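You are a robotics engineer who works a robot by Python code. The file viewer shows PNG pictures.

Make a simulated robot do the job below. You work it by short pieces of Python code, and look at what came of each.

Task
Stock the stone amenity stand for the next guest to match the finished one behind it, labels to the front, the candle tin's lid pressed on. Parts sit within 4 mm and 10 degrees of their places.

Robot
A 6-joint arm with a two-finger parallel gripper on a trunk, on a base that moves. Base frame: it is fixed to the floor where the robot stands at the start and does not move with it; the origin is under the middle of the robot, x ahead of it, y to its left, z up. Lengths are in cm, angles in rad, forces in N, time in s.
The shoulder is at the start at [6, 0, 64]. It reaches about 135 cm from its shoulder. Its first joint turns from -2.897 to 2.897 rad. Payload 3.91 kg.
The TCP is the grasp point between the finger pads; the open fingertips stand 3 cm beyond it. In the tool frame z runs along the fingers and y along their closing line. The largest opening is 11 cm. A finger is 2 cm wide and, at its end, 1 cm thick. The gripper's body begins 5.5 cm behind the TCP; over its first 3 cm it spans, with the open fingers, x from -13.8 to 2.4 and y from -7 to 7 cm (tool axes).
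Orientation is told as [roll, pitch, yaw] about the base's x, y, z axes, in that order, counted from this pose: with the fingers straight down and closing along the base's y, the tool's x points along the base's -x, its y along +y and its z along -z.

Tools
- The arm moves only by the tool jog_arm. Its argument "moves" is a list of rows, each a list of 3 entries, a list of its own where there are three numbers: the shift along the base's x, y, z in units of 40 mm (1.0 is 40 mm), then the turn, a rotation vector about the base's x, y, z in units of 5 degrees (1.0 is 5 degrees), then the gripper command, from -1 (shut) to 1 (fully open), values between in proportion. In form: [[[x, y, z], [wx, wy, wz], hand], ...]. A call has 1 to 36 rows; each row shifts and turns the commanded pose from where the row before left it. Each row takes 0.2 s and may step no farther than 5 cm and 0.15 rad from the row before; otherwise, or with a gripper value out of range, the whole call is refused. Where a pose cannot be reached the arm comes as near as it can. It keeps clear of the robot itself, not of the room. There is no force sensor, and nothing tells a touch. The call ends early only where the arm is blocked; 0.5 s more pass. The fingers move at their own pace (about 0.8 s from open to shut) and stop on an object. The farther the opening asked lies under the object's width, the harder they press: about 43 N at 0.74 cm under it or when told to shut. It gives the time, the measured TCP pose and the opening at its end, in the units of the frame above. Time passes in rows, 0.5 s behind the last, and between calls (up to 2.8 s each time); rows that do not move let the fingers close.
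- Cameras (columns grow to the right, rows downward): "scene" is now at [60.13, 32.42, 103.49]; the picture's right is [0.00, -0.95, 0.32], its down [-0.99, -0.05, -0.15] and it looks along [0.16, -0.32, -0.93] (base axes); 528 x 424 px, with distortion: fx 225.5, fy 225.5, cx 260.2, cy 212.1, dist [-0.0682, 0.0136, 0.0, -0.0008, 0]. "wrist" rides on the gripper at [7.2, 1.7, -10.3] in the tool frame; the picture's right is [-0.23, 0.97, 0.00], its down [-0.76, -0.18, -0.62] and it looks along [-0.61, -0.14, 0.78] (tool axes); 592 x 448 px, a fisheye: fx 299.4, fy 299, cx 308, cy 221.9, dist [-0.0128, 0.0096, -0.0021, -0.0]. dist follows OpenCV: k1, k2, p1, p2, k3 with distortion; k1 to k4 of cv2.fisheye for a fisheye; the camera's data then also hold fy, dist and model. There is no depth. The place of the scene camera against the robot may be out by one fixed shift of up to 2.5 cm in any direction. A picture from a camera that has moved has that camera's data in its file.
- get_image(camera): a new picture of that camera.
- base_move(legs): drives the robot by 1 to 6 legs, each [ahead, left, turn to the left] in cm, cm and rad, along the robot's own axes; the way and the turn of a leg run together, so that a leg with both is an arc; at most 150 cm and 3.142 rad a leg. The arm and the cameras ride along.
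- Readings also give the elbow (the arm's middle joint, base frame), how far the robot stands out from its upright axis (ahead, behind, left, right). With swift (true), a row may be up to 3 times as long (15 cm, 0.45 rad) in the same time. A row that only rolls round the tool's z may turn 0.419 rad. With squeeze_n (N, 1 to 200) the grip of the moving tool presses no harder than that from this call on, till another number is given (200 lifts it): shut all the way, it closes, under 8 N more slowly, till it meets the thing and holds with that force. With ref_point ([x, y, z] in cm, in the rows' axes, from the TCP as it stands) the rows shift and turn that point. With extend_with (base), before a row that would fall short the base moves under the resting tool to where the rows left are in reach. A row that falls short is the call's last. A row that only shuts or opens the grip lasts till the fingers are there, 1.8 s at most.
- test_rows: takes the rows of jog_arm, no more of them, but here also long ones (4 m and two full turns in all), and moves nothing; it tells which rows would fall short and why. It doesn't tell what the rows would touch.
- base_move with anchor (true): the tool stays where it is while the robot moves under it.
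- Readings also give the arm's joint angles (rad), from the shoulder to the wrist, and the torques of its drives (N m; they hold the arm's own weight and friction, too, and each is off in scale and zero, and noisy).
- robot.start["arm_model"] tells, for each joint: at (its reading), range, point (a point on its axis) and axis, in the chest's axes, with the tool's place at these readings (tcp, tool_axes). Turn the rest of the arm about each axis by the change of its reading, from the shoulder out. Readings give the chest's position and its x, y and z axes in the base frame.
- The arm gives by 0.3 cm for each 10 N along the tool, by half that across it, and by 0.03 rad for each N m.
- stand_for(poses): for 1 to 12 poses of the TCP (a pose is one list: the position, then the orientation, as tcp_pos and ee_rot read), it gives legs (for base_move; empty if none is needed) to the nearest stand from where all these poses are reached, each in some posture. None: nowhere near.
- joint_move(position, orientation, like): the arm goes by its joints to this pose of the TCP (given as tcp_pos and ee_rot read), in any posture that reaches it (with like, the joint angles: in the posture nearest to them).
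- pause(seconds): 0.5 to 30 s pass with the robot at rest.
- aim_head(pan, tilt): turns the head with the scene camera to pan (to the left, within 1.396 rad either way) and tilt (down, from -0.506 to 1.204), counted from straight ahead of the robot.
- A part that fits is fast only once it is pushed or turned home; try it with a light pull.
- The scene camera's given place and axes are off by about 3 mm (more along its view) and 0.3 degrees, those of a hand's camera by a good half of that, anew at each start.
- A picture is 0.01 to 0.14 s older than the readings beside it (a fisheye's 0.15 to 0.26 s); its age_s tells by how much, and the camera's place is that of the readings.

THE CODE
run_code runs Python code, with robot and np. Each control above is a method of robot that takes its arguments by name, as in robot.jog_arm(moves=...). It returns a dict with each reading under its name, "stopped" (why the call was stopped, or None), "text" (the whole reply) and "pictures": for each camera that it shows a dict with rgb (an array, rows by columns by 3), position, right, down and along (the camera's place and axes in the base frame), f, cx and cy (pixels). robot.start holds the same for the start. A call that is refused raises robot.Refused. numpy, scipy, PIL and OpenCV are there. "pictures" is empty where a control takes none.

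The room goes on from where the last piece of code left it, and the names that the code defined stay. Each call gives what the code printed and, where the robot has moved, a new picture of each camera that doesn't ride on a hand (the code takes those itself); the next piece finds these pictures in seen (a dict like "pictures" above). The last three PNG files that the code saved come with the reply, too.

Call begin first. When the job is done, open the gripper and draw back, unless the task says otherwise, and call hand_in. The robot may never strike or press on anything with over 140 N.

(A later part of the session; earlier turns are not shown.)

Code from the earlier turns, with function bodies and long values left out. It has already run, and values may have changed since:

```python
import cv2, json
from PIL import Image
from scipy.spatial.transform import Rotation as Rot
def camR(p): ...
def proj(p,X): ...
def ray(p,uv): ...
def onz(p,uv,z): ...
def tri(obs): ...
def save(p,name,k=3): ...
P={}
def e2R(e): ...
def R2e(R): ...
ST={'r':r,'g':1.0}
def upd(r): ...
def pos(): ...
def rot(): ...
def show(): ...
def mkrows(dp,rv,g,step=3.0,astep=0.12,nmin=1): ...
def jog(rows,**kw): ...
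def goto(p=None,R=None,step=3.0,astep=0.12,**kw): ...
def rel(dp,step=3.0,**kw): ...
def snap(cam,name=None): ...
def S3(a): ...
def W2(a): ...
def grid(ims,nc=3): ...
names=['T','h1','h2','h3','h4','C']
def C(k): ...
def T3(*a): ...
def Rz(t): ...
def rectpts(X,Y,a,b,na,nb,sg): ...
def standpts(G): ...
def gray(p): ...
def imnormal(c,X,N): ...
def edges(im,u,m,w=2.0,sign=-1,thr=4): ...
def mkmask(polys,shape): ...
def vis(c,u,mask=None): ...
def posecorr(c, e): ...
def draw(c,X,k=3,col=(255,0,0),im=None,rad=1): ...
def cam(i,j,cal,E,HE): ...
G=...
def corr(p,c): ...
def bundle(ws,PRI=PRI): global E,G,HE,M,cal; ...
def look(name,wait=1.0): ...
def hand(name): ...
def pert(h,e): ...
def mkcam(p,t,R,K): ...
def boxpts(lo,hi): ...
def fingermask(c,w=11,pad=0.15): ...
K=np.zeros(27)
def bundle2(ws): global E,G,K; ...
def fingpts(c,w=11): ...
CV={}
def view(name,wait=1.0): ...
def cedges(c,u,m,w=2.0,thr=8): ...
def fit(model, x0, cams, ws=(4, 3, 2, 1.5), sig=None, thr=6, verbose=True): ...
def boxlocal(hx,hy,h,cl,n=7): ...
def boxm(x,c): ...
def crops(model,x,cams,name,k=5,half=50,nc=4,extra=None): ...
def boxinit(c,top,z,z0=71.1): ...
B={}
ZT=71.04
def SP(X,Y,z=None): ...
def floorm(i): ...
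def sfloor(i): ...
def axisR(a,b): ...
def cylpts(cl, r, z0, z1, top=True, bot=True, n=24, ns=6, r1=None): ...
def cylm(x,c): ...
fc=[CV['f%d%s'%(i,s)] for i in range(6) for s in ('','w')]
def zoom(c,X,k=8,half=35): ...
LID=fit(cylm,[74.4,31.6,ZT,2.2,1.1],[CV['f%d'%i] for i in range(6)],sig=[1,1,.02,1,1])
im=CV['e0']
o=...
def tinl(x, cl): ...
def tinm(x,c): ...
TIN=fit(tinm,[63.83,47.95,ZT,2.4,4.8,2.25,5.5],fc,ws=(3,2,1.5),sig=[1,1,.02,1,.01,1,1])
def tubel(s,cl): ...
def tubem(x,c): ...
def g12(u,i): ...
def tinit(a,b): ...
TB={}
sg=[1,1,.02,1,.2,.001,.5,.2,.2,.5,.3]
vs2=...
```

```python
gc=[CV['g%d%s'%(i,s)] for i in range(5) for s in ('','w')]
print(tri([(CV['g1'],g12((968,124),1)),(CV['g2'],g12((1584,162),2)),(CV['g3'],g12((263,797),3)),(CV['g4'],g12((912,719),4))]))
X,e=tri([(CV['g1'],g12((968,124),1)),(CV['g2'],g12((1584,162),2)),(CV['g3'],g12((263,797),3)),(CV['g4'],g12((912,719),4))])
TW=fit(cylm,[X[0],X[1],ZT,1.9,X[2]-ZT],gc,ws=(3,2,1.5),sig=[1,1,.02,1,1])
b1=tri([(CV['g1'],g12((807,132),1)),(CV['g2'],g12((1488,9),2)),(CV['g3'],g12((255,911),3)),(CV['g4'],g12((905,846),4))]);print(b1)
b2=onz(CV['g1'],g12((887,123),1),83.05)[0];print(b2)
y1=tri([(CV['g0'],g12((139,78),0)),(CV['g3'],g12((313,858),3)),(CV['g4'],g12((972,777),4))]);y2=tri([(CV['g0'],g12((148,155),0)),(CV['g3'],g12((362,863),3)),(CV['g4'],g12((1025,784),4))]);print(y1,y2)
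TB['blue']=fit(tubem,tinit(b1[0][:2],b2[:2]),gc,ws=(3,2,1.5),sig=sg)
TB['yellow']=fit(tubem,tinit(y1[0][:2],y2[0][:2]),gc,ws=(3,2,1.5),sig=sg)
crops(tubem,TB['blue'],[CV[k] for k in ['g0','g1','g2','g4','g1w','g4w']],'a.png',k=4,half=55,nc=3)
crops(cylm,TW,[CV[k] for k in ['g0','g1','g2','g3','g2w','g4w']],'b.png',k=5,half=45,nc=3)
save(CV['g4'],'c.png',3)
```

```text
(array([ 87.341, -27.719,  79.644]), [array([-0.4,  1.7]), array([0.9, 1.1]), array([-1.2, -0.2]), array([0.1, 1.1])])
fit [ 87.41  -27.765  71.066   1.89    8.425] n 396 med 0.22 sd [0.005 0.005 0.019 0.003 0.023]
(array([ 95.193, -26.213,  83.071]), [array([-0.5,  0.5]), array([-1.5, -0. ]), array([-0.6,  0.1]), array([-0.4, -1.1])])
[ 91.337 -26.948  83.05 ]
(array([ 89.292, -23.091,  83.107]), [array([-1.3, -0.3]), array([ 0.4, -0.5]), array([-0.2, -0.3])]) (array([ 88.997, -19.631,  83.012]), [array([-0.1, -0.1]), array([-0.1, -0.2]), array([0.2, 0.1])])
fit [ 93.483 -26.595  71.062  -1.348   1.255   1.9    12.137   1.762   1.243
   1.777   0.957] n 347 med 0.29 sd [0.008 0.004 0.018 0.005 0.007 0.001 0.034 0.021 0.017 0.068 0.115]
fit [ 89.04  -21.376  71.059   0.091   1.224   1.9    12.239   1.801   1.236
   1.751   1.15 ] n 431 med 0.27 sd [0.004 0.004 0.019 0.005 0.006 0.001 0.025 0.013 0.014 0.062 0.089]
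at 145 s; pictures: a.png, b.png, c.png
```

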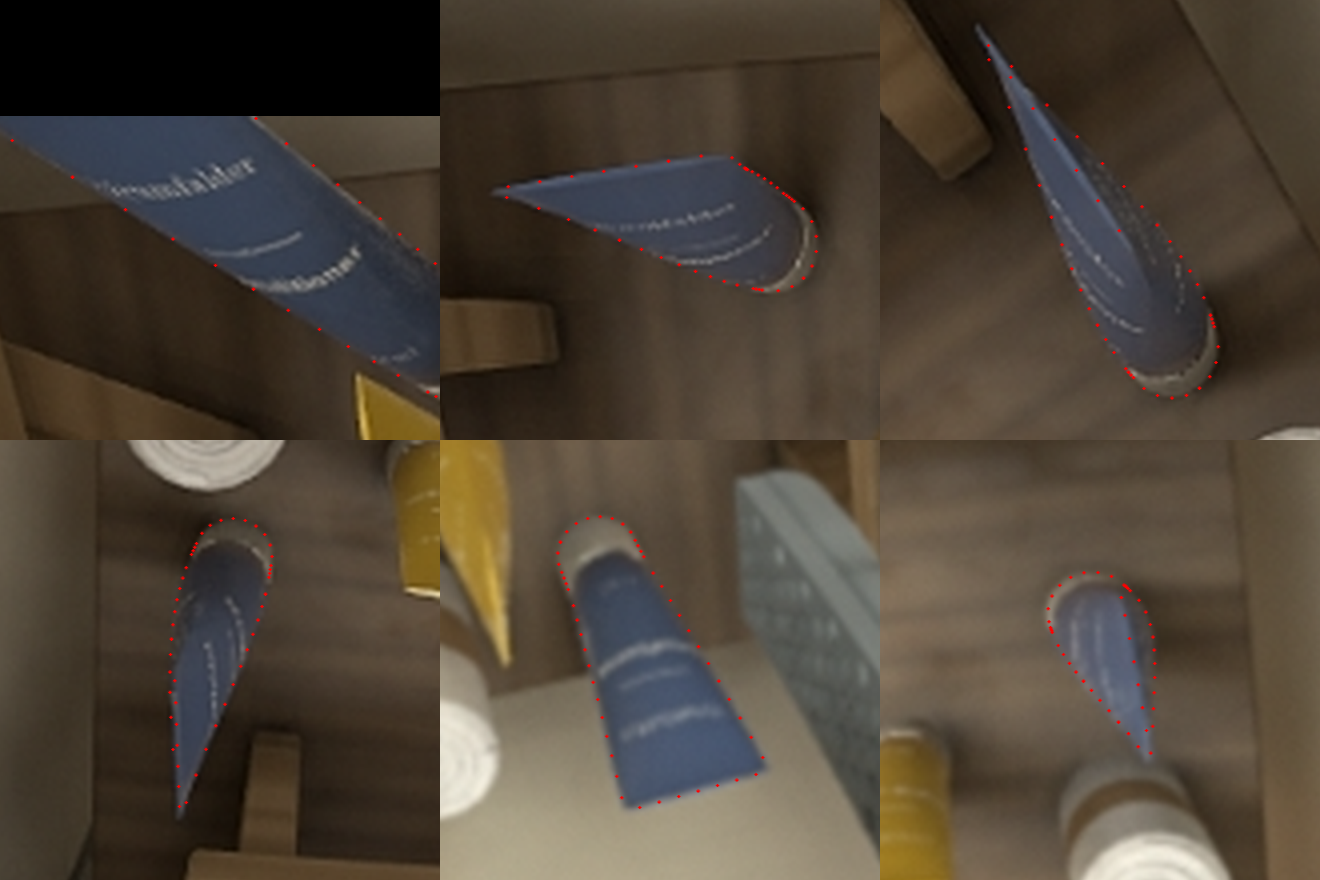

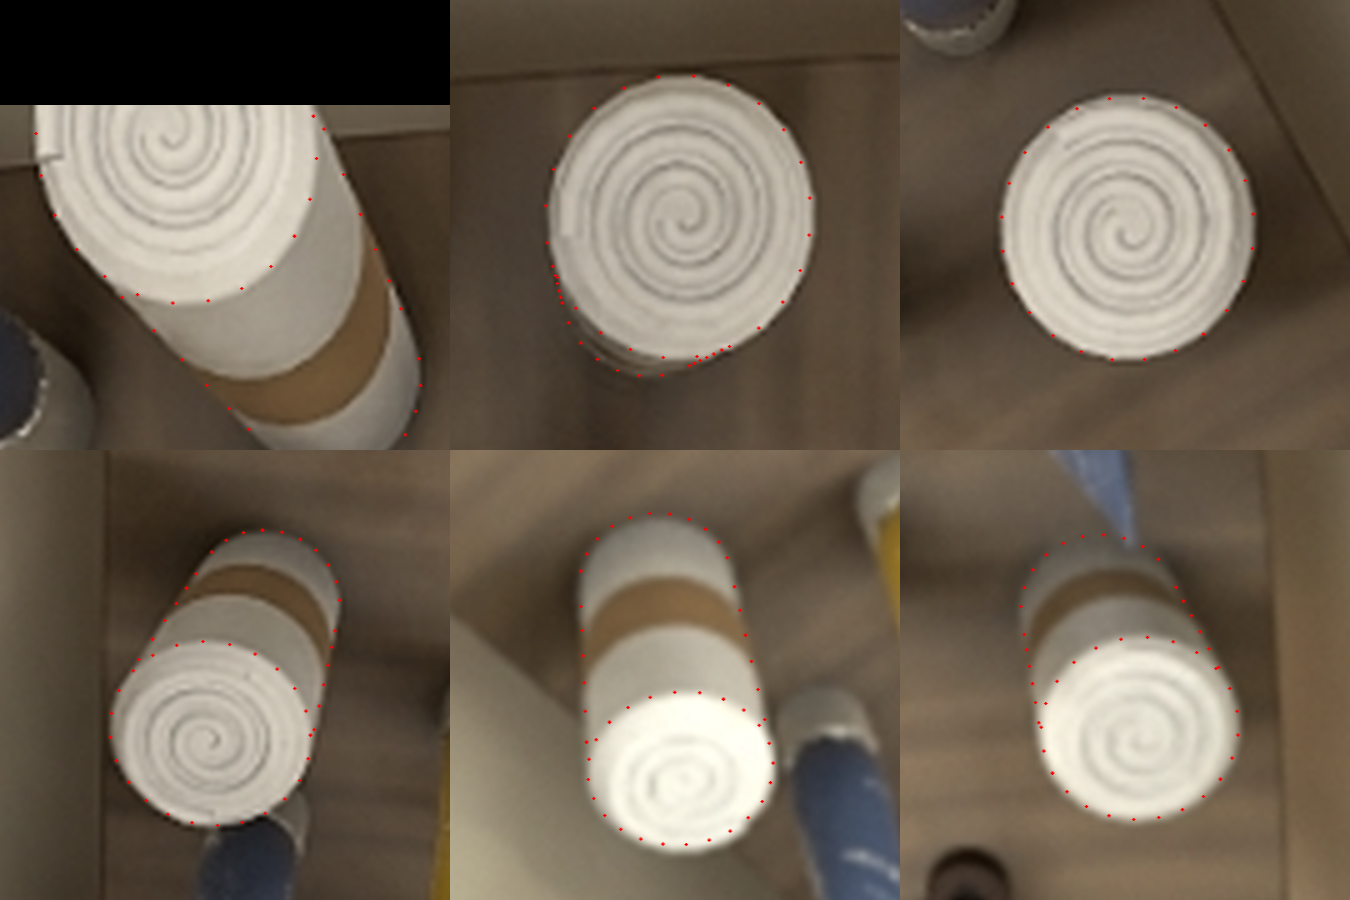

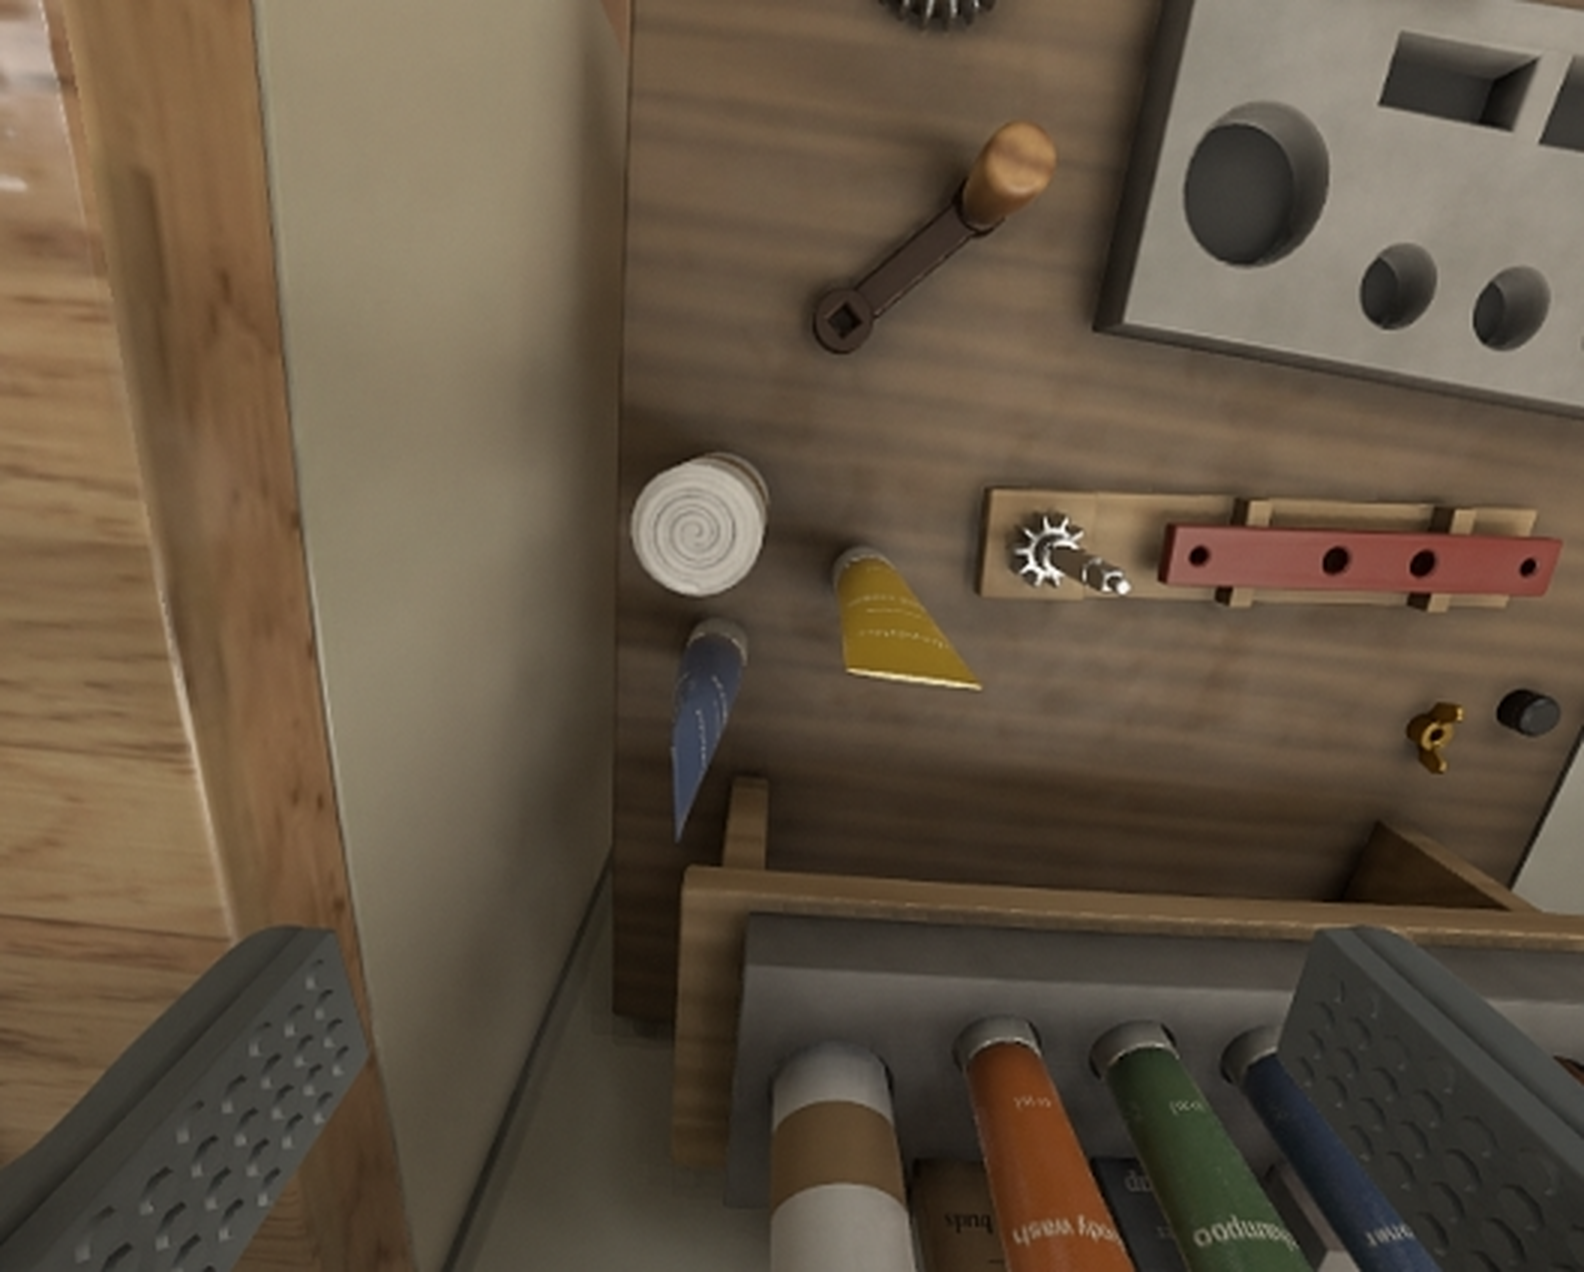

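```python
for uv in [(45,0),(150,610),(232,940)]: print('counter top edge',onz(CV['g4'],S3(uv),87.3),onz(CV['g4'],S3(uv),88))
print(tri([(CV['g2'],g12((1869,397),2)),(C('s5_0'),np.array((0,0)))][:1]+[(CV['g2w'],np.array(((1327/1.2-1056)*592/528,(1180/1.2-848)*600/535)))]))
for k,uv in [('g3',g12((0,509),3)),('g3',g12((62,900),3))]: print(onz(CV[k],uv,87.3))
st={'s1':[(1,(961,179)),(2,(1747,30)),(4,(1122,782))],'s2':[(1,(965,291)),(2,(1728,176)),(4,(1006,787))],'s3':[(1,(968,355)),(2,(1727,258)),(4,(931,794))],'bush':[(1,(869,400)),(2,(1583,334)),(4,(815,651))]}
for n,o in st.items(): st[n]=tri([(CV['f%d'%i],g12(u,i)) for i,u in o]);print(n,st[n][0])
def cylcloud(c,r,z0,z1):
    t=np.linspace(0,2*np.pi,16,endpoint=False);return np.array([[c[0]+r*np.cos(a),c[1]+r*np.sin(a),z] for a in t for z in np.linspace(z0,z1,int((z1-z0)/.7)+2)])
def boxcloud(x):
    g=np.array([[a,b,c] for a in np.linspace(-1,1,3) for b in np.linspace(-1,1,9) for c in np.linspace(0,1,8)])*x[4:7];return g@Rz(x[3]).T+x[:3]
def tubecloud(x):
    o=[]
    for z in np.linspace(0,12.1,18):
        f=max(0,(z-1.9)/10.2);a=1.25*(1-f**1.75)+.08*f;b=1.25+.53*f
        o+=[[a*np.cos(t),b*np.sin(t),z] for t in np.linspace(0,2*np.pi,12,endpoint=False)]
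    return np.array(o)@Rz(x[3]).T+x[:3]
OB={n:tubecloud(x) for n,x in TB.items()};OB.update({n:boxcloud(x) for n,x in B.items()})
OB['towel']=cylcloud(TW,1.9,ZT,79.5);OB['tin']=cylcloud(TIN,2.4,ZT,76.2);OB['lid']=cylcloud(LID,2.5,ZT,72.2)
for n in st: OB[n]=cylcloud(st[n][0],1.1,ZT,st[n][0][2])
OB['crank']=cylcloud((74.55,-20.64),1.1,ZT,76);OB['shaft']=cylcloud((85.9,-14.7),.7,ZT,79)
tb=np.radians(8.6);u=np.array([np.cos(tb),np.sin(tb),0]);v=np.array([-np.sin(tb),np.cos(tb),0])
OB['poster']=np.array([np.array([83.4,14.75,71.2])+f*np.array([15.2,2.38,26])+v*s for f in np.linspace(0,1,30) for s in np.arange(0,46,1.)])
OB['counter']=np.array([np.array([89,-34.9,0])+u*s-v*d+[0,0,z] for s in np.arange(-24,30,1.) for d,z in [(0,87.6),(0,86),(0,84),(0,82),(0,79),(0,76),(2,87.6),(4,87.6),(6,87.6),(8,87.6)]+[(9,z) for z in range(88,130,2)]])
OB['model']=np.vstack([np.array([np.array([94.1,9.2,0])+u*d-v*s+[0,0,z] for s in np.arange(0,34.5,1) for d,z in [(0,79.5),(1,82),(4,82),(8,82)]])]+[tubecloud(np.array([99.05+.7*i,-.95-4.55*i,81,tb])) for i in range(4)]+[cylcloud((103.7,-19.2),1.9,82,89.7),cylcloud((100.4,5.4),2.5,82,86.2)])
OB['stand']=boxcloud(np.array([G[0],G[1],ZT,G[2],G[4],G[5],G[3]-ZT]))
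def handboxes(w):
    return {'f1':((-1,w/2,0.2),(1,w/2+1,3)),'f2':((-1,-w/2-1,0.2),(1,-w/2,3)),'F1':((-1.1,w/2,-5.5),(1.1,w/2+1.7,.2)),'F2':((-1.1,-w/2-1.7,-5.5),(1.1,-w/2,.2)),
     'palm':((-2.4,-7,-8.5),(2.4,7,-5.5)),'body':((-4.5,-8,-30),(4.5,8,-8.5)),'cam':((4,-1.3,-14),(10.2,4.7,-7.8)),'head':((-12.7,-6,-18),(-3,6,-3))}
def clear(t,R,w,skip=(),n=3):
    o=[]
    for nm,X in OB.items():
        if nm in skip: continue
        q=(X-t)@R
        o.append(min((np.linalg.norm(np.maximum(np.maximum(np.array(lo)-q,q-np.array(hi)),0),axis=1).min(),nm,k) for k,(lo,hi) in handboxes(w).items()))
    return [(round(float(a),1),b,c) for a,b,c in sorted(o)[:n]]
def RY(d): return e2R([0,0,np.radians(d)])
for nm,t,w in [('tin',[*TIN[:2],76.45],6.5),('lid',[*LID[:2],74.2],6.5),('towel',[*TW[:2],80.0],5.2)]:
    print(nm)
    for d in range(-180,180,20): print('  ',d,clear(np.array(t),RY(d),w,[nm]))
```

```text
counter top edge [[ 80.492 -38.245  87.3  ]] [[ 80.705 -37.508  88.   ]]
counter top edge [[ 89.89  -36.832  87.3  ]] [[ 89.536 -36.181  88.   ]]
counter top edge [[ 97.413 -35.401  87.3  ]] [[ 96.606 -34.836  88.   ]]
(array([ 64.6  , -41.472,  83.998]), [array([25.4,  9.1]), array([ 11.6, -10.5])])
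[[ 74.675 -38.829  87.3  ]]
[[ 92.909 -37.102  87.3  ]]
s1 [61.43  24.776 76.547]
s2 [60.009 33.281 75.668]
s3 [59.033 38.993 76.259]
bush [68.59  49.528 71.871]
tin
   -180 [(1.1, 'orange', 'cam'), (3.5, 'bush', 'f2'), (3.8, 's3', 'head')]
   -160 [(1.3, 'orange', 'cam'), (3.2, 's3', 'head'), (4.1, 'bush', 'f1')]
   -140 [(1.8, 'orange', 'body'), (3.1, 'bush', 'f1'), (3.2, 's3', 'head')]
   -120 [(1.4, 'orange', 'palm'), (2.1, 'bush', 'f1'), (3.2, 's3', 'head')]
   -100 [(1.3, 'orange', 'palm'), (1.6, 'bush', 'f1'), (3.2, 's3', 'head')]
   -80 [(1.3, 'orange', 'head'), (1.6, 'bush', 'f1'), (3.2, 's3', 'head')]
   -60 [(0.0, 'orange', 'head'), (1.6, 'bush', 'f1'), (3.6, 's3', 'head')]
   -40 [(0.0, 'orange', 'head'), (1.7, 'bush', 'f1'), (4.2, 's3', 'F2')]
   -20 [(0.0, 'orange', 'head'), (2.5, 'bush', 'f1'), (4.3, 's3', 'F2')]
   0 [(0.0, 'orange', 'head'), (3.5, 'bush', 'f1'), (4.5, 's3', 'F2')]
   20 [(0.0, 'orange', 'head'), (4.1, 'bush', 'f2'), (4.9, 'poster', 'head')]
   40 [(1.4, 'orange', 'head'), (3.1, 'bush', 'f2'), (4.6, 'poster', 'head')]
   60 [(1.4, 'orange', 'palm'), (2.1, 'bush', 'f2'), (5.7, 'poster', 'head')]
   80 [(1.3, 'orange', 'palm'), (1.6, 'bush', 'f2'), (7.7, 's3', 'F1')]
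   100 [(1.6, 'bush', 'f2'), (1.8, 'orange', 'body'), (6.2, 's3', 'F1')]
   120 [(1.6, 'bush', 'f2'), (2.7, 'orange', 'body'), (4.8, 's3', 'F1')]
   140 [(1.7, 'bush', 'f2'), (1.9, 'orange', 'cam'), (4.2, 's3', 'F1')]
   160 [(1.1, 'orange', 'cam'), (2.5, 'bush', 'f2'), (4.3, 's3', 'F1')]
lid
   -180 [(0.7, 's1', 'head'), (1.6, 'pink', 'body'), (1.6, 's2', 'head')]
   -160 [(1.0, 's1', 'head'), (1.1, 'pink', 'head'), (1.5, 's2', 'head')]
   -140 [(0.0, 'pink', 'head'), (0.9, 's1', 'head'), (1.5, 'poster', 'cam')]
   -120 [(0.0, 'pink', 'head'), (0.9, 's1', 'head'), (1.9, 'grey', 'head')]
   -100 [(0.0, 'pink', 'head'), (1.2, 'orange', 'cam'), (1.2, 'grey', 'head')]
   -80 [(0.2, 'pink', 'head'), (1.0, 'orange', 'cam'), (1.3, 'grey', 'head')]
   -60 [(0.0, 'poster', 'head'), (0.7, 'orange', 'cam'), (1.2, 'grey', 'head')]
   -40 [(0.0, 'poster', 'head'), (2.1, 'grey', 'head'), (2.5, 'pink', 'body')]
   -20 [(0.0, 'poster', 'head'), (2.6, 'pink', 'body'), (2.8, 'orange', 'body')]
   0 [(0.0, 'poster', 'head'), (1.6, 'pink', 'body'), (3.4, 'orange', 'body')]
   20 [(0.0, 'poster', 'head'), (2.6, 'orange', 'body'), (3.5, 'pink', 'body')]
   40 [(0.0, 'poster', 'head'), (2.6, 'orange', 'head'), (2.6, 'pink', 'cam')]
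   60 [(0.0, 'orange', 'head'), (0.0, 'poster', 'head'), (0.5, 'pink', 'cam')]
   80 [(0.0, 'orange', 'head'), (0.0, 'pink', 'cam'), (0.4, 'poster', 'head')]
   100 [(0.0, 'orange', 'head'), (1.9, 'pink', 'cam'), (2.1, 'poster', 'f2')]
   120 [(0.0, 'orange', 'head'), (1.6, 'pink', 'body'), (2.0, 'poster', 'f2')]
   140 [(1.7, 'orange', 'head'), (1.8, 's2', 'head'), (2.5, 'pink', 'body')]
   160 [(1.6, 's2', 'head'), (2.6, 'pink', 'body'), (2.8, 'orange', 'body')]
towel
   -180 [(0.1, 'counter', 'palm'), (0.7, 'yellow', 'F2'), (3.0, 'blue', 'palm')]
   -160 [(0.0, 'counter', 'head'), (1.9, 'yellow', 'F2'), (3.0, 'blue', 'palm')]
   -140 [(0.0, 'counter', 'head'), (2.7, 'blue', 'palm'), (3.0, 'yellow', 'palm')]
   -120 [(0.0, 'counter', 'head'), (1.7, 'blue', 'F1'), (3.4, 'yellow', 'palm')]
   -100 [(0.0, 'counter', 'head'), (0.4, 'blue', 'F1'), (3.4, 'yellow', 'palm')]
   -80 [(0.0, 'counter', 'head'), (0.1, 'blue', 'F1'), (3.0, 'yellow', 'palm')]
   -60 [(0.0, 'counter', 'head'), (0.4, 'blue', 'F1'), (2.0, 'yellow', 'F1')]
   -40 [(0.0, 'blue', 'head'), (0.0, 'counter', 'head'), (0.6, 'yellow', 'F1')]
   -20 [(0.0, 'blue', 'head'), (0.0, 'counter', 'head'), (0.7, 'yellow', 'F1')]
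   0 [(0.0, 'blue', 'head'), (0.0, 'counter', 'head'), (0.7, 'yellow', 'F1')]
   20 [(0.0, 'blue', 'head'), (0.0, 'yellow', 'head'), (0.1, 'counter', 'palm')]
   40 [(0.0, 'blue', 'head'), (0.0, 'yellow', 'head'), (0.1, 'counter', 'palm')]
   60 [(0.0, 'blue', 'head'), (0.0, 'yellow', 'head'), (0.2, 'counter', 'cam')]
   80 [(0.0, 'yellow', 'head'), (0.2, 'counter', 'cam'), (0.4, 'blue', 'F2')]
   100 [(0.0, 'yellow', 'head'), (0.1, 'blue', 'F2'), (0.2, 'counter', 'cam')]
   120 [(0.0, 'yellow', 'head'), (0.2, 'counter', 'cam'), (0.4, 'blue', 'F2')]
   140 [(0.1, 'yellow', 'head'), (0.2, 'counter', 'cam'), (1.7, 'blue', 'F2')]
   160 [(0.1, 'counter', 'palm'), (0.7, 'yellow', 'F2'), (2.7, 'blue', 'palm')]
at 145 s; pictures: none, as the robot has not moved
```

```python
def gcmd(w): return float(np.clip(2*w/11-1,-1,1))
def grip(w,n=1,**kw):
    ST['g']=gcmd(w); return jog([[[0,0,0],[0,0,0],ST['g']]]*n,**kw)
def yawnow(): return np.degrees(R2e(rot())[2])
def travel(t,yaw,step=3.5):
    # turn the explicit way round, level tool
    y0=yawnow(); q7=ST['r']['joint angles'][6]; q1=ST['r']['joint angles'][0]
    q1n=-np.arctan2(t[1],t[0]-6)
    best=min([yaw-360,yaw,yaw+360],key=lambda y:abs(q7-(q1n-q1)-np.radians(y-y0)))
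    q7n=q7-(q1n-q1)-np.radians(best-y0); assert abs(q7n)<2.97,q7n
    tiltfix=Rot.from_matrix(RY(y0)@rot().T).as_rotvec()
    rv=np.array([0,0,np.radians(best-y0)])
    rows=mkrows(np.array(t,float)-pos(),rv,ST['g'],step,0.14)
    if np.linalg.norm(tiltfix)>0.02: rows=mkrows(np.zeros(3),tiltfix,ST['g'])+rows
    return jog(rows)
def delta(dp,rv,step=2.0,**kw): return jog(mkrows(np.array(dp,float),np.array(rv,float),ST['g'],step,0.1),**kw)
def servo(t,R,name='sv',tol=0.05,atol=0.004,n=4,meas=None,gain=1.0):
    for i in range(n+1):
        view(name,0.6); h=(CV[name]['tcp'],CV[name]['R']) if meas is None else meas(name)
        dp=np.array(t)-h[0];rv=Rot.from_matrix(R@h[1].T).as_rotvec();print(' err',dp,rv)
        if (np.abs(dp).max()<tol and np.abs(rv).max()<atol) or i==n: break
        delta(dp*gain,rv*gain)
    return h
travel([66,10,98],0);grip(6.5)
travel([*TIN[:2],92],120);show()
servo([*TIN[:2],88],RY(120),'t0')
TIN2=fit(tinm,TIN,[CV['t0'],CV['t0w']],ws=(3,2,1.5),sig=[1,1,.02,.005,.005,.005,.005])
crops(tinm,TIN2,[CV['t0'],CV['t0w']],'a.png',k=6,half=60)
```

```text
t 154.5 tcp [63.8, 48.46, 91.98] rot [0.005, 0.0, 2.097] w 6.53 q [-0.698, 0.274, 0.0, 1.506, 0.0, 1.361, -1.396] elbow [22.11, 13.29, 119.73]
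 err [ 0.048 -0.216 -3.94 ] [ 0.002 -0.005  0.001]
 err [ 0.035  0.125 -0.068] [-0.002  0.001  0.002]
 err [-0.05   0.082  0.049] [-0.002  0.002  0.003]
 err [0.067 0.002 0.043] [-0.     0.001 -0.007]
 err [ 0.074  0.017 -0.016] [-0.    -0.     0.003]
fit [63.685 48.266 71.021  2.385  4.8    2.208  5.141] n 69 med 0.25 sd [0.009 0.009 0.017 0.005 0.005 0.004 0.005]
at 160 s; pictures: scene, a.png
```

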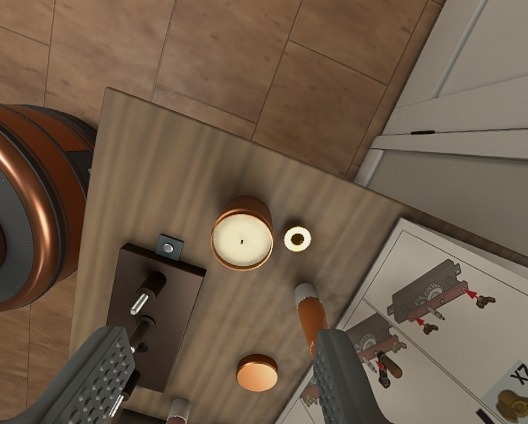

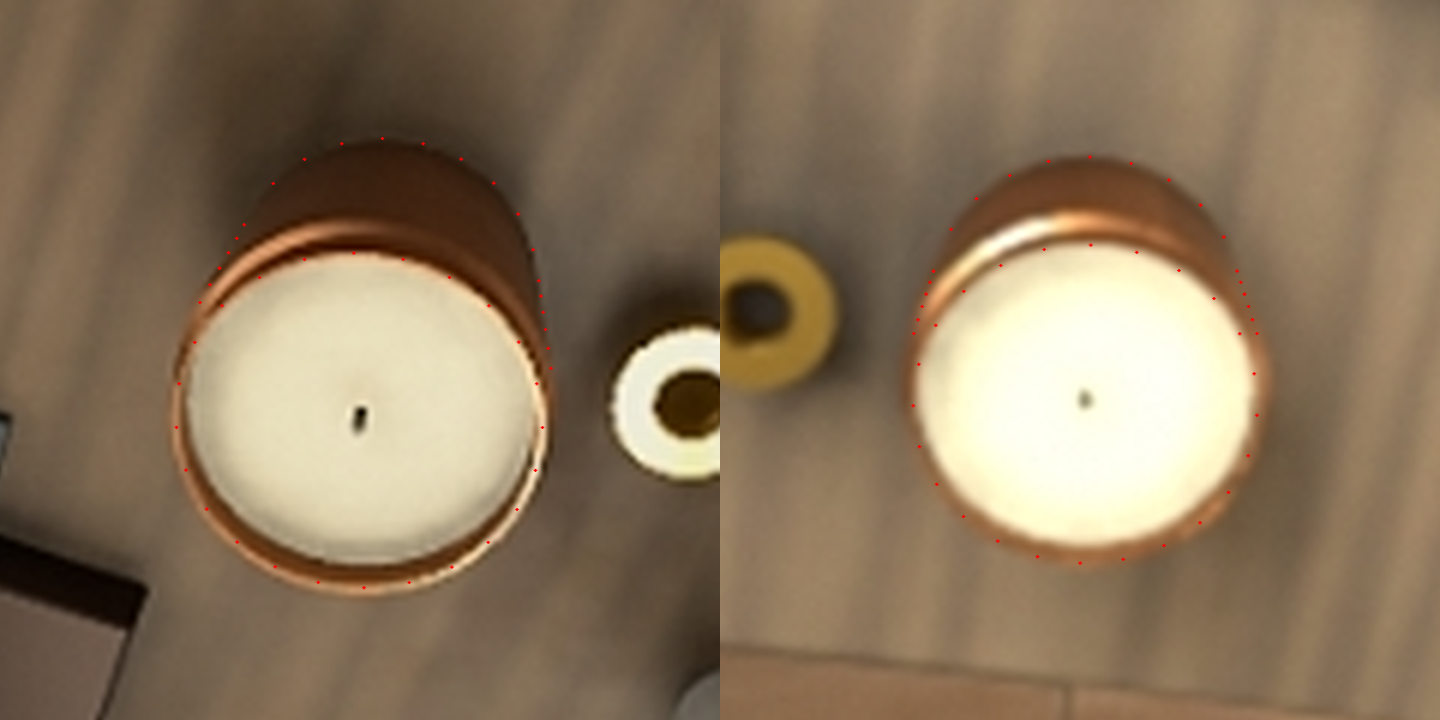

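```python
tg=np.array([63.72,48.25,80.2])
servo(tg,RY(120),'t1',n=2,tol=0.07,atol=0.006)
TIN2=fit(tinm,TIN2,[CV['t1'],CV['t1w']],ws=(3,2,1.5),sig=[1,1,.05,.005,.005,.05,.005])
tg=np.array([*TIN2[:2],76.45])
servo(tg,RY(120),'t2',n=2,tol=0.07,atol=0.006)
TIN2=fit(tinm,TIN2,[CV['t2'],CV['t2w']],ws=(3,2,1.5),sig=[1,1,.05,.005,.005,.05,.005])
print((TIN2[:3]-CV['t2']['tcp'])@CV['t2']['R'])
def both(name,model=None,x=None,f='a.png',k=1.8,extra=None):
    o=[]
    for s in ('','w'):
        c=CV[name+s];X=np.zeros((0,3))
        if model is not None: X,T,v=model(x,c);X=X[v]
        im=draw(c,X,k) if len(X) else np.array(Image.fromarray(c['rgb']).resize((int(c['rgb'].shape[1]*k),int(c['rgb'].shape[0]*k)),Image.LANCZOS))
        if extra is not None: im=draw(c,extra,k,(0,255,0),im)
        o.append(im[:int(424*k)])
    Image.fromarray(np.hstack(o)).save(f)
both('t2',tinm,TIN2)
```

```text
err [ 0.002  0.037 -7.82 ] [-0.    -0.     0.003]
 err [-0.104  0.038 -0.043] [ 0.    -0.001  0.002]
 err [-0.048  0.076  0.031] [ 0.001 -0.001 -0.007]
fit [63.784 48.223 71.025  2.383  4.8    2.209  5.14 ] n 86 med 0.26 sd [0.005 0.006 0.01  0.004 0.005 0.005 0.005]
 err [ 0.017  0.049 -3.719] [ 0.001 -0.001 -0.007]
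 err [-0.003 -0.218  0.055] [ 0.003 -0.002  0.002]
 err [-0.105  0.039 -0.085] [ 0.003 -0.002  0.002]
fit [63.829 48.253 71.095  2.383  4.8    2.215  5.14 ] n 63 med 0.18 sd [0.005 0.005 0.008 0.003 0.005 0.006 0.005]
[-0.098 -0.002  5.44 ]
at 167 s; pictures: scene
```

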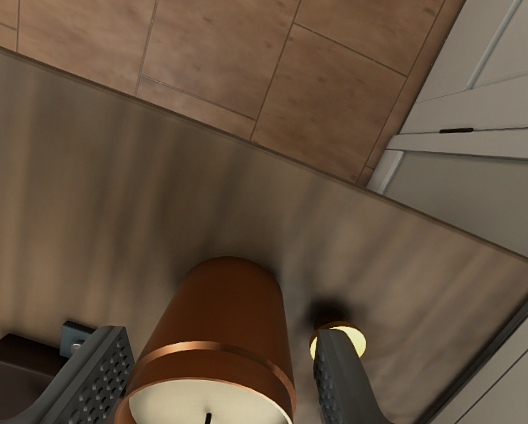

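```python
r=grip(0,n=1,squeeze_n=20);upd(robot.pause(seconds=0.8));show()
delta([0,0,1.5],[0,0,0],step=0.5);delta([0,0,12],[0,0,0]);show()
view('t3')
def inhand(local):
    # x: position(3) in the tool frame, rotvec(3); object's z is up = -tool z
    F=np.diag([1.,-1,-1])
    def m(x,c):
        R=c['R']@Rot.from_rotvec(x[3:6]).as_matrix()@F;t=c['tcp']+c['R']@x[:3]
        p,T,v=local(x[6:],(c['position']-t)@R);return p@R.T+t,T@R.T,v
    return m
tinh=inhand(tinl)
TH=fit(tinh,np.r_[-0.1,0,5.44,0,0,0,TIN2[3:]],[CV['t3'],CV['t3w']],ws=(3,2,1.5),sig=[.5,.5,.1,.02,.02,1e-4,.005,.005,.005,.005])
both('t3',tinh,TH,'b.png')
import os;print(os.listdir('.'))
```

```text
t 169.8 tcp [63.96, 48.3, 76.59] rot [0.001, 0.003, 2.093] w 4.68 q [-0.696, 0.34, 0.0, 1.707, -0.003, 1.094, -1.395] elbow [24.55, 15.46, 118.39]
t 172.6 tcp [63.84, 47.92, 89.93] rot [0.001, 0.003, 2.093] w 4.68 q [-0.695, 0.276, 0.0, 1.545, -0.003, 1.321, -1.398] elbow [21.87, 12.78, 119.72]
fit [-0.005  0.009  5.468 -0.001  0.005  0.     2.379  4.8    2.219  5.139] n 44 med 0.19 sd [0.01  0.009 0.009 0.003 0.002 0.    0.004 0.005 0.004 0.005]
['now.json', '.link', '.new', 'a.png', '.mark', 'c.png', 's.png', 'w.png', '.shown', 'printed.txt', 'pics', 'b.png']
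at 174 s; pictures: scene
```

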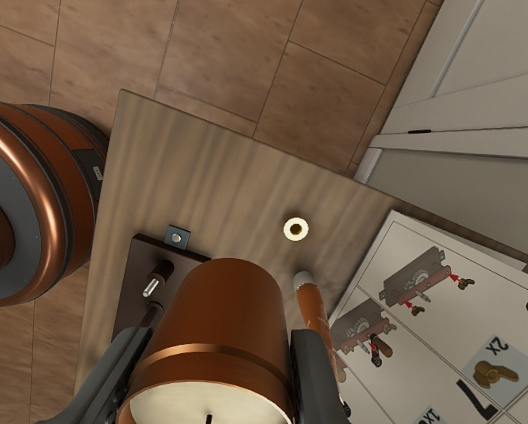

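View /workdir/runs/start0/b.png

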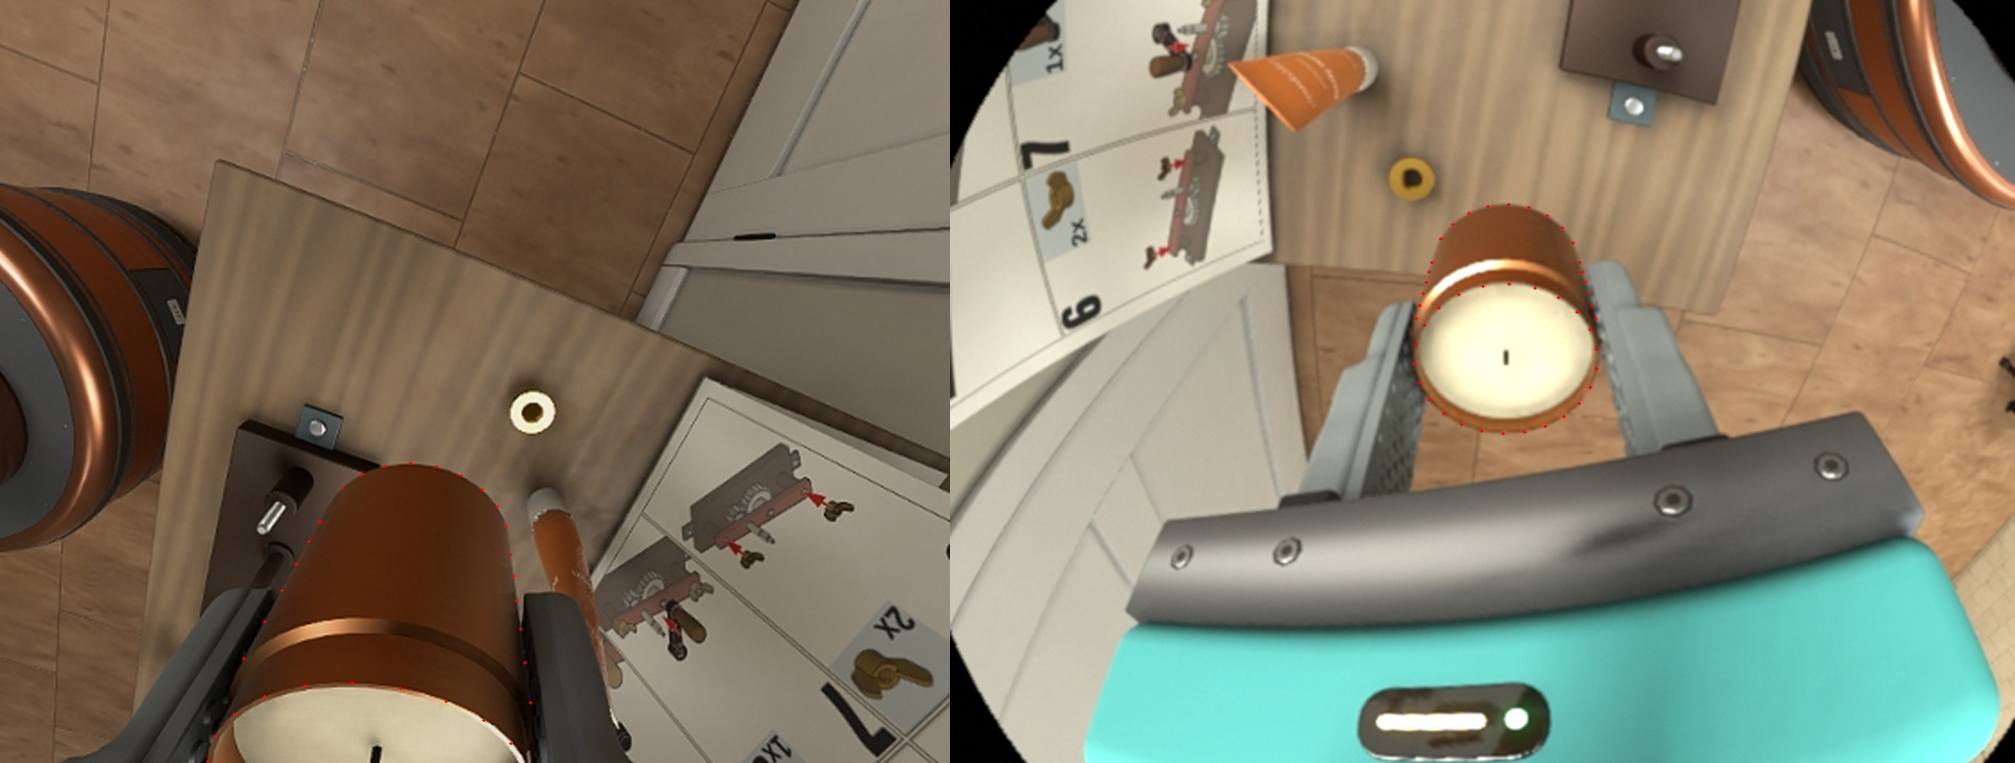

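```python
both.__defaults__=(None,None,'a.png',1.7,None)
def hullmask(c,m,X,pad=2):
    d=X-c['position'];X=X[(d@c['along'])>0.25*np.linalg.norm(d,axis=1)]
    if len(X)<3: return
    h=cv2.convexHull(np.int32(np.round(np.clip(proj(c,X),-3000,3000))));cv2.fillConvexPoly(m,h,0);cv2.polylines(m,[h],True,0,2*pad+1)
HELD={'cloud':None}
def standhand(name,skip=('stand','poster','counter','model'),verbose=False):
    t,R=hand(name);e=np.zeros(6);X,N=standpts(G);ms={}
    for s in ('','w'):
        c=CV[name+s];m=c['mask'].copy()
        for n,Q in OB.items():
            if n not in skip: hullmask(c,m,Q[Q[:,2]>=G[3]-.3] if (Q[:,2]>=G[3]).sum()>3 else Q)
        if HELD['cloud'] is not None: hullmask(c,m,HELD['cloud']@R.T+t,3)
        ms[s]=m
    for w in (4,2.5,1.5):
        M=[]
        for s in ('','w'):
            c=mkcam(P[name+s],*pert((t,R),e),K);u,m=imnormal(c,X,N);d=X-c['position']
            ok=vis(c,u,ms[s])&((d@c['along'])>0.5*np.linalg.norm(d,axis=1))
            if ok.sum()==0: continue
            q,o2,b=edges(gray(P[name+s]),u[ok],m[ok],w,thr=6);idx=np.where(ok)[0][o2];M.append((s,idx,q[o2],m[idx]))
        nm=sum(len(a[1]) for a in M)
        def res(e): return np.concatenate([((proj(mkcam(P[name+s],*pert((t,R),e),K),X[idx])-q)*m).sum(1)/0.6 for s,idx,q,m in M]+[e/np.array([.1]*3+[.0015]*3)])
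        for k in range(4):
            f=res(e);J=np.stack([(res(e+1e-5*np.eye(6)[a])-f)/1e-5 for a in range(6)],1)
            wt=np.ones(len(f));wt[:nm]=1/np.sqrt(1+(f[:nm]/(w/2))**2);e=e-np.linalg.lstsq(J*wt[:,None],f*wt,rcond=None)[0]
    print('  stand n',[len(a[1]) for a in M],'med %.2f'%(np.median(np.abs(f[:nm]))*.6),'e',e)
    h=pert((t,R),e)
    for s in ('','w'):
        m=CV[name+s]['mask'];CV[name+s]=mkcam(P[name+s],*h,K);CV[name+s]['mask']=m
    return h
F=np.diag([1.,-1,-1])
def heldpose(x,h): return h[0]+h[1]@x[:3],h[1]@Rot.from_rotvec(x[3:6]).as_matrix()@F
def handfor(x,t,Ro):
    R=Ro@F@Rot.from_rotvec(x[3:6]).as_matrix().T;return np.array(t)-R@x[:3],R
def setheld(x,cloud): HELD['cloud']=cloud@(Rot.from_rotvec(x[3:6]).as_matrix()@F).T+x[:3]
OB.pop('tin');setheld(TH,cylcloud((0,0),2.4,0,5.2))
HOLE={n:SP(*G[6+3*i:8+3*i]) for i,n in enumerate(names)};HOLE.update({n:SP(*G[24+4*i:26+4*i]) for i,n in enumerate(['kraft','grey','white'])});print(HOLE)
SY=np.degrees(G[2])
delta([0,0,4],[0,0,0]);travel([*HOLE['C'][:2],93],SY+90);show()
Ro=RY(SY+90)@F
t,R=handfor(TH,HOLE['C']+[0,0,3],Ro);print(t,clear(t-[0,0,4.7],R,6.5))
goto(t,R);h=servo(t,R,'t4',n=2,meas=standhand)
TH=fit(tinh,TH,[CV['t4'],CV['t4w']],ws=(2,1.5),sig=[.5,.5,.1,.02,.02,1e-4,.005,.005,.005,.005])
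both('t4',tinh,TH,extra=standpts(G)[0])
```

```text
{'T': array([69.305, 12.663, 73.578]), 'h1': array([72.078,  7.752, 73.578]), 'h2': array([72.596,  3.187, 73.578]), 'h3': array([73.115, -1.383, 73.578]), 'h4': array([73.632, -5.951, 73.578]), 'C': array([ 72.151, -12.349,  73.578]), 'kraft': array([65.851,  6.256, 73.578]), 'grey': array([66.6  , -0.42 , 73.578]), 'white': array([67.34 , -6.843, 73.578])}
t 179.2 tcp [72.0, -12.28, 93.09] rot [0.001, 0.0, 1.69] w 4.68 q [0.183, 0.134, 0.0, 1.672, -0.002, 1.333, -1.874] elbow [18.49, -2.45, 121.99]
[ 72.16  -12.382  82.046] [(1.0, 'stand', 'f2'), (3.7, 'kraft', 'head'), (6.6, 'crank', 'F2')]
  stand n [107, 32] med 0.37 e [-0.044 -0.034  0.055 -0.     0.001  0.001]
 err [ 0.064  0.082 -0.083] [0.006 0.005 0.001]
  stand n [107, 31] med 0.33 e [-0.049 -0.033 -0.01  -0.     0.001  0.   ]
 err [0.021 0.002 0.038] [-0.003 -0.005  0.001]
  stand n [107, 31] med 0.34 e [-0.025 -0.073  0.032 -0.     0.001 -0.   ]
 err [-0.051  0.038 -0.008] [-0.003  0.001  0.001]
fit [ 0.006 -0.003  5.475  0.012  0.001 -0.     2.38   4.8    2.216  5.138] n 45 med 0.19 sd [0.009 0.009 0.009 0.003 0.002 0.    0.004 0.005 0.004 0.005]
at 184 s; pictures: scene, a.png
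```

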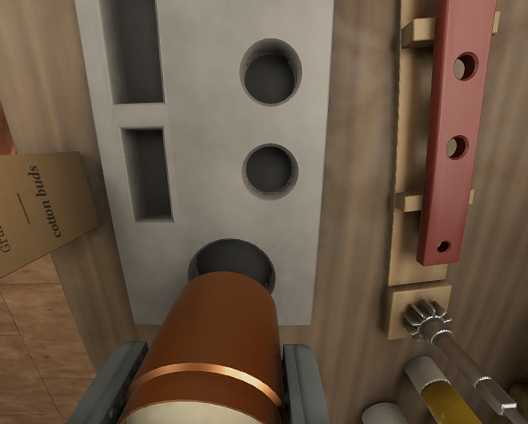

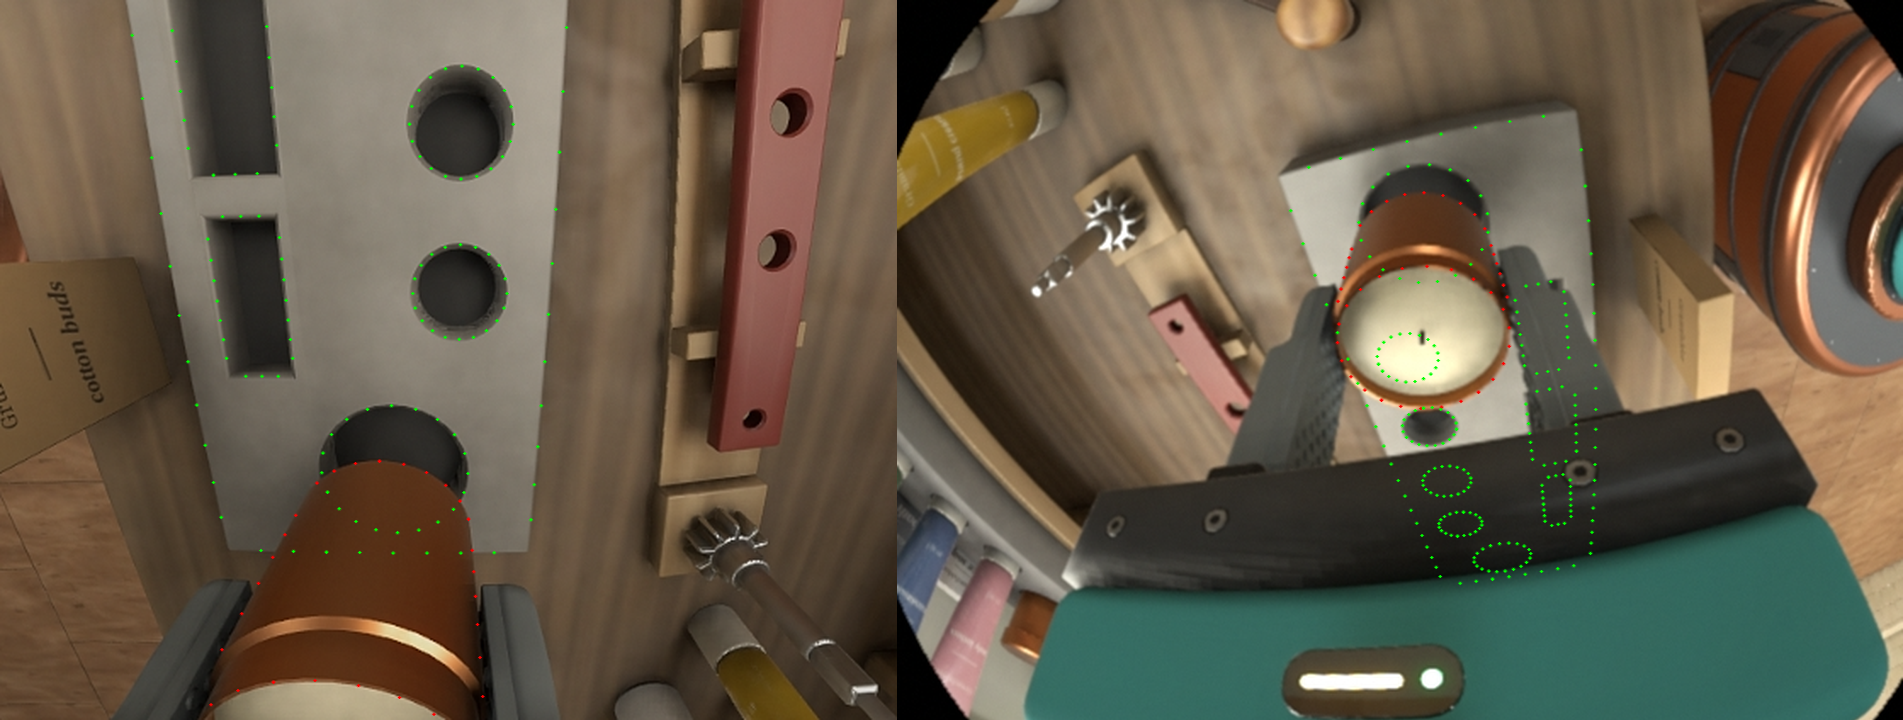

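```python
TH[3]=0.003
def objservo(x,tgt,Ro,name,tol=0.04,atol=0.008,n=4,gain=0.85):
    for i in range(n+1):
        view(name,0.6);h=standhand(name);p,Rn=heldpose(x,h)
        dp=np.array(tgt)-p;rv=Rot.from_matrix(Ro@Rn.T).as_rotvec();print(' obj err',dp,rv)
        if (np.abs(dp[:2]).max()<tol and abs(dp[2])<0.12 and np.abs(rv).max()<atol) or i==n: break
        rv=rv*(np.abs(rv)>atol/2)*gain; g=1 if np.linalg.norm(dp)>0.5 else gain
        delta(dp*g-np.cross(rv,p-h[0]),rv,step=1.0)
    return h
h=objservo(TH,HOLE['C']+[0,0,0.35],Ro,'t5')
p,_=heldpose(TH,h)
if np.abs(p-HOLE['C'])[:2].max()<0.08:
    delta([0,0,-1.0],[0,0,0],step=0.25)
    view('t6',0.6);h=standhand('t6')
    x=fit(tinh,TH,[CV['t6'],CV['t6w']],ws=(2,1.5),sig=[.5,.5,.5,.002,.02,1e-4,.005,.005,.005,.005]);print(heldpose(x,h)[0]-HOLE['C']);show();print(ST['r']['joint torques'])
    both('t6',tinh,x,extra=standpts(G)[0])
```

```text
stand n [107, 31] med 0.33 e [-0.02  -0.075  0.034 -0.     0.001 -0.   ]
 obj err [-0.073  0.034 -2.653] [-0.008  0.004  0.001]
  stand n [94, 23] med 0.54 e [-0.062 -0.04   0.015 -0.     0.001  0.001]
 obj err [ 0.016 -0.007 -0.078] [0.    0.006 0.001]
  stand n [78, 25] med 0.58 e [-0.04   0.034  0.075 -0.001  0.002  0.001]
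fit [0.012 0.007 5.442 0.002 0.003 0.    2.383 4.8   2.215 5.138] n 39 med 0.42 sd [0.016 0.01  0.011 0.002 0.003 0.    0.004 0.005 0.004 0.005]
[-0.032  0.034 -0.596]
t 187.5 tcp [72.11, -12.29, 78.36] rot [-0.005, 0.002, 1.68] w 4.68 q [0.185, 0.201, 0.0, 1.864, 0.002, 1.066, -1.866] elbow [21.97, -3.17, 121.03]
[0.15, -40.05, -0.23, -20.02, 0.44, 0.34, -0.01]
at 187 s; pictures: scene, a.png
```

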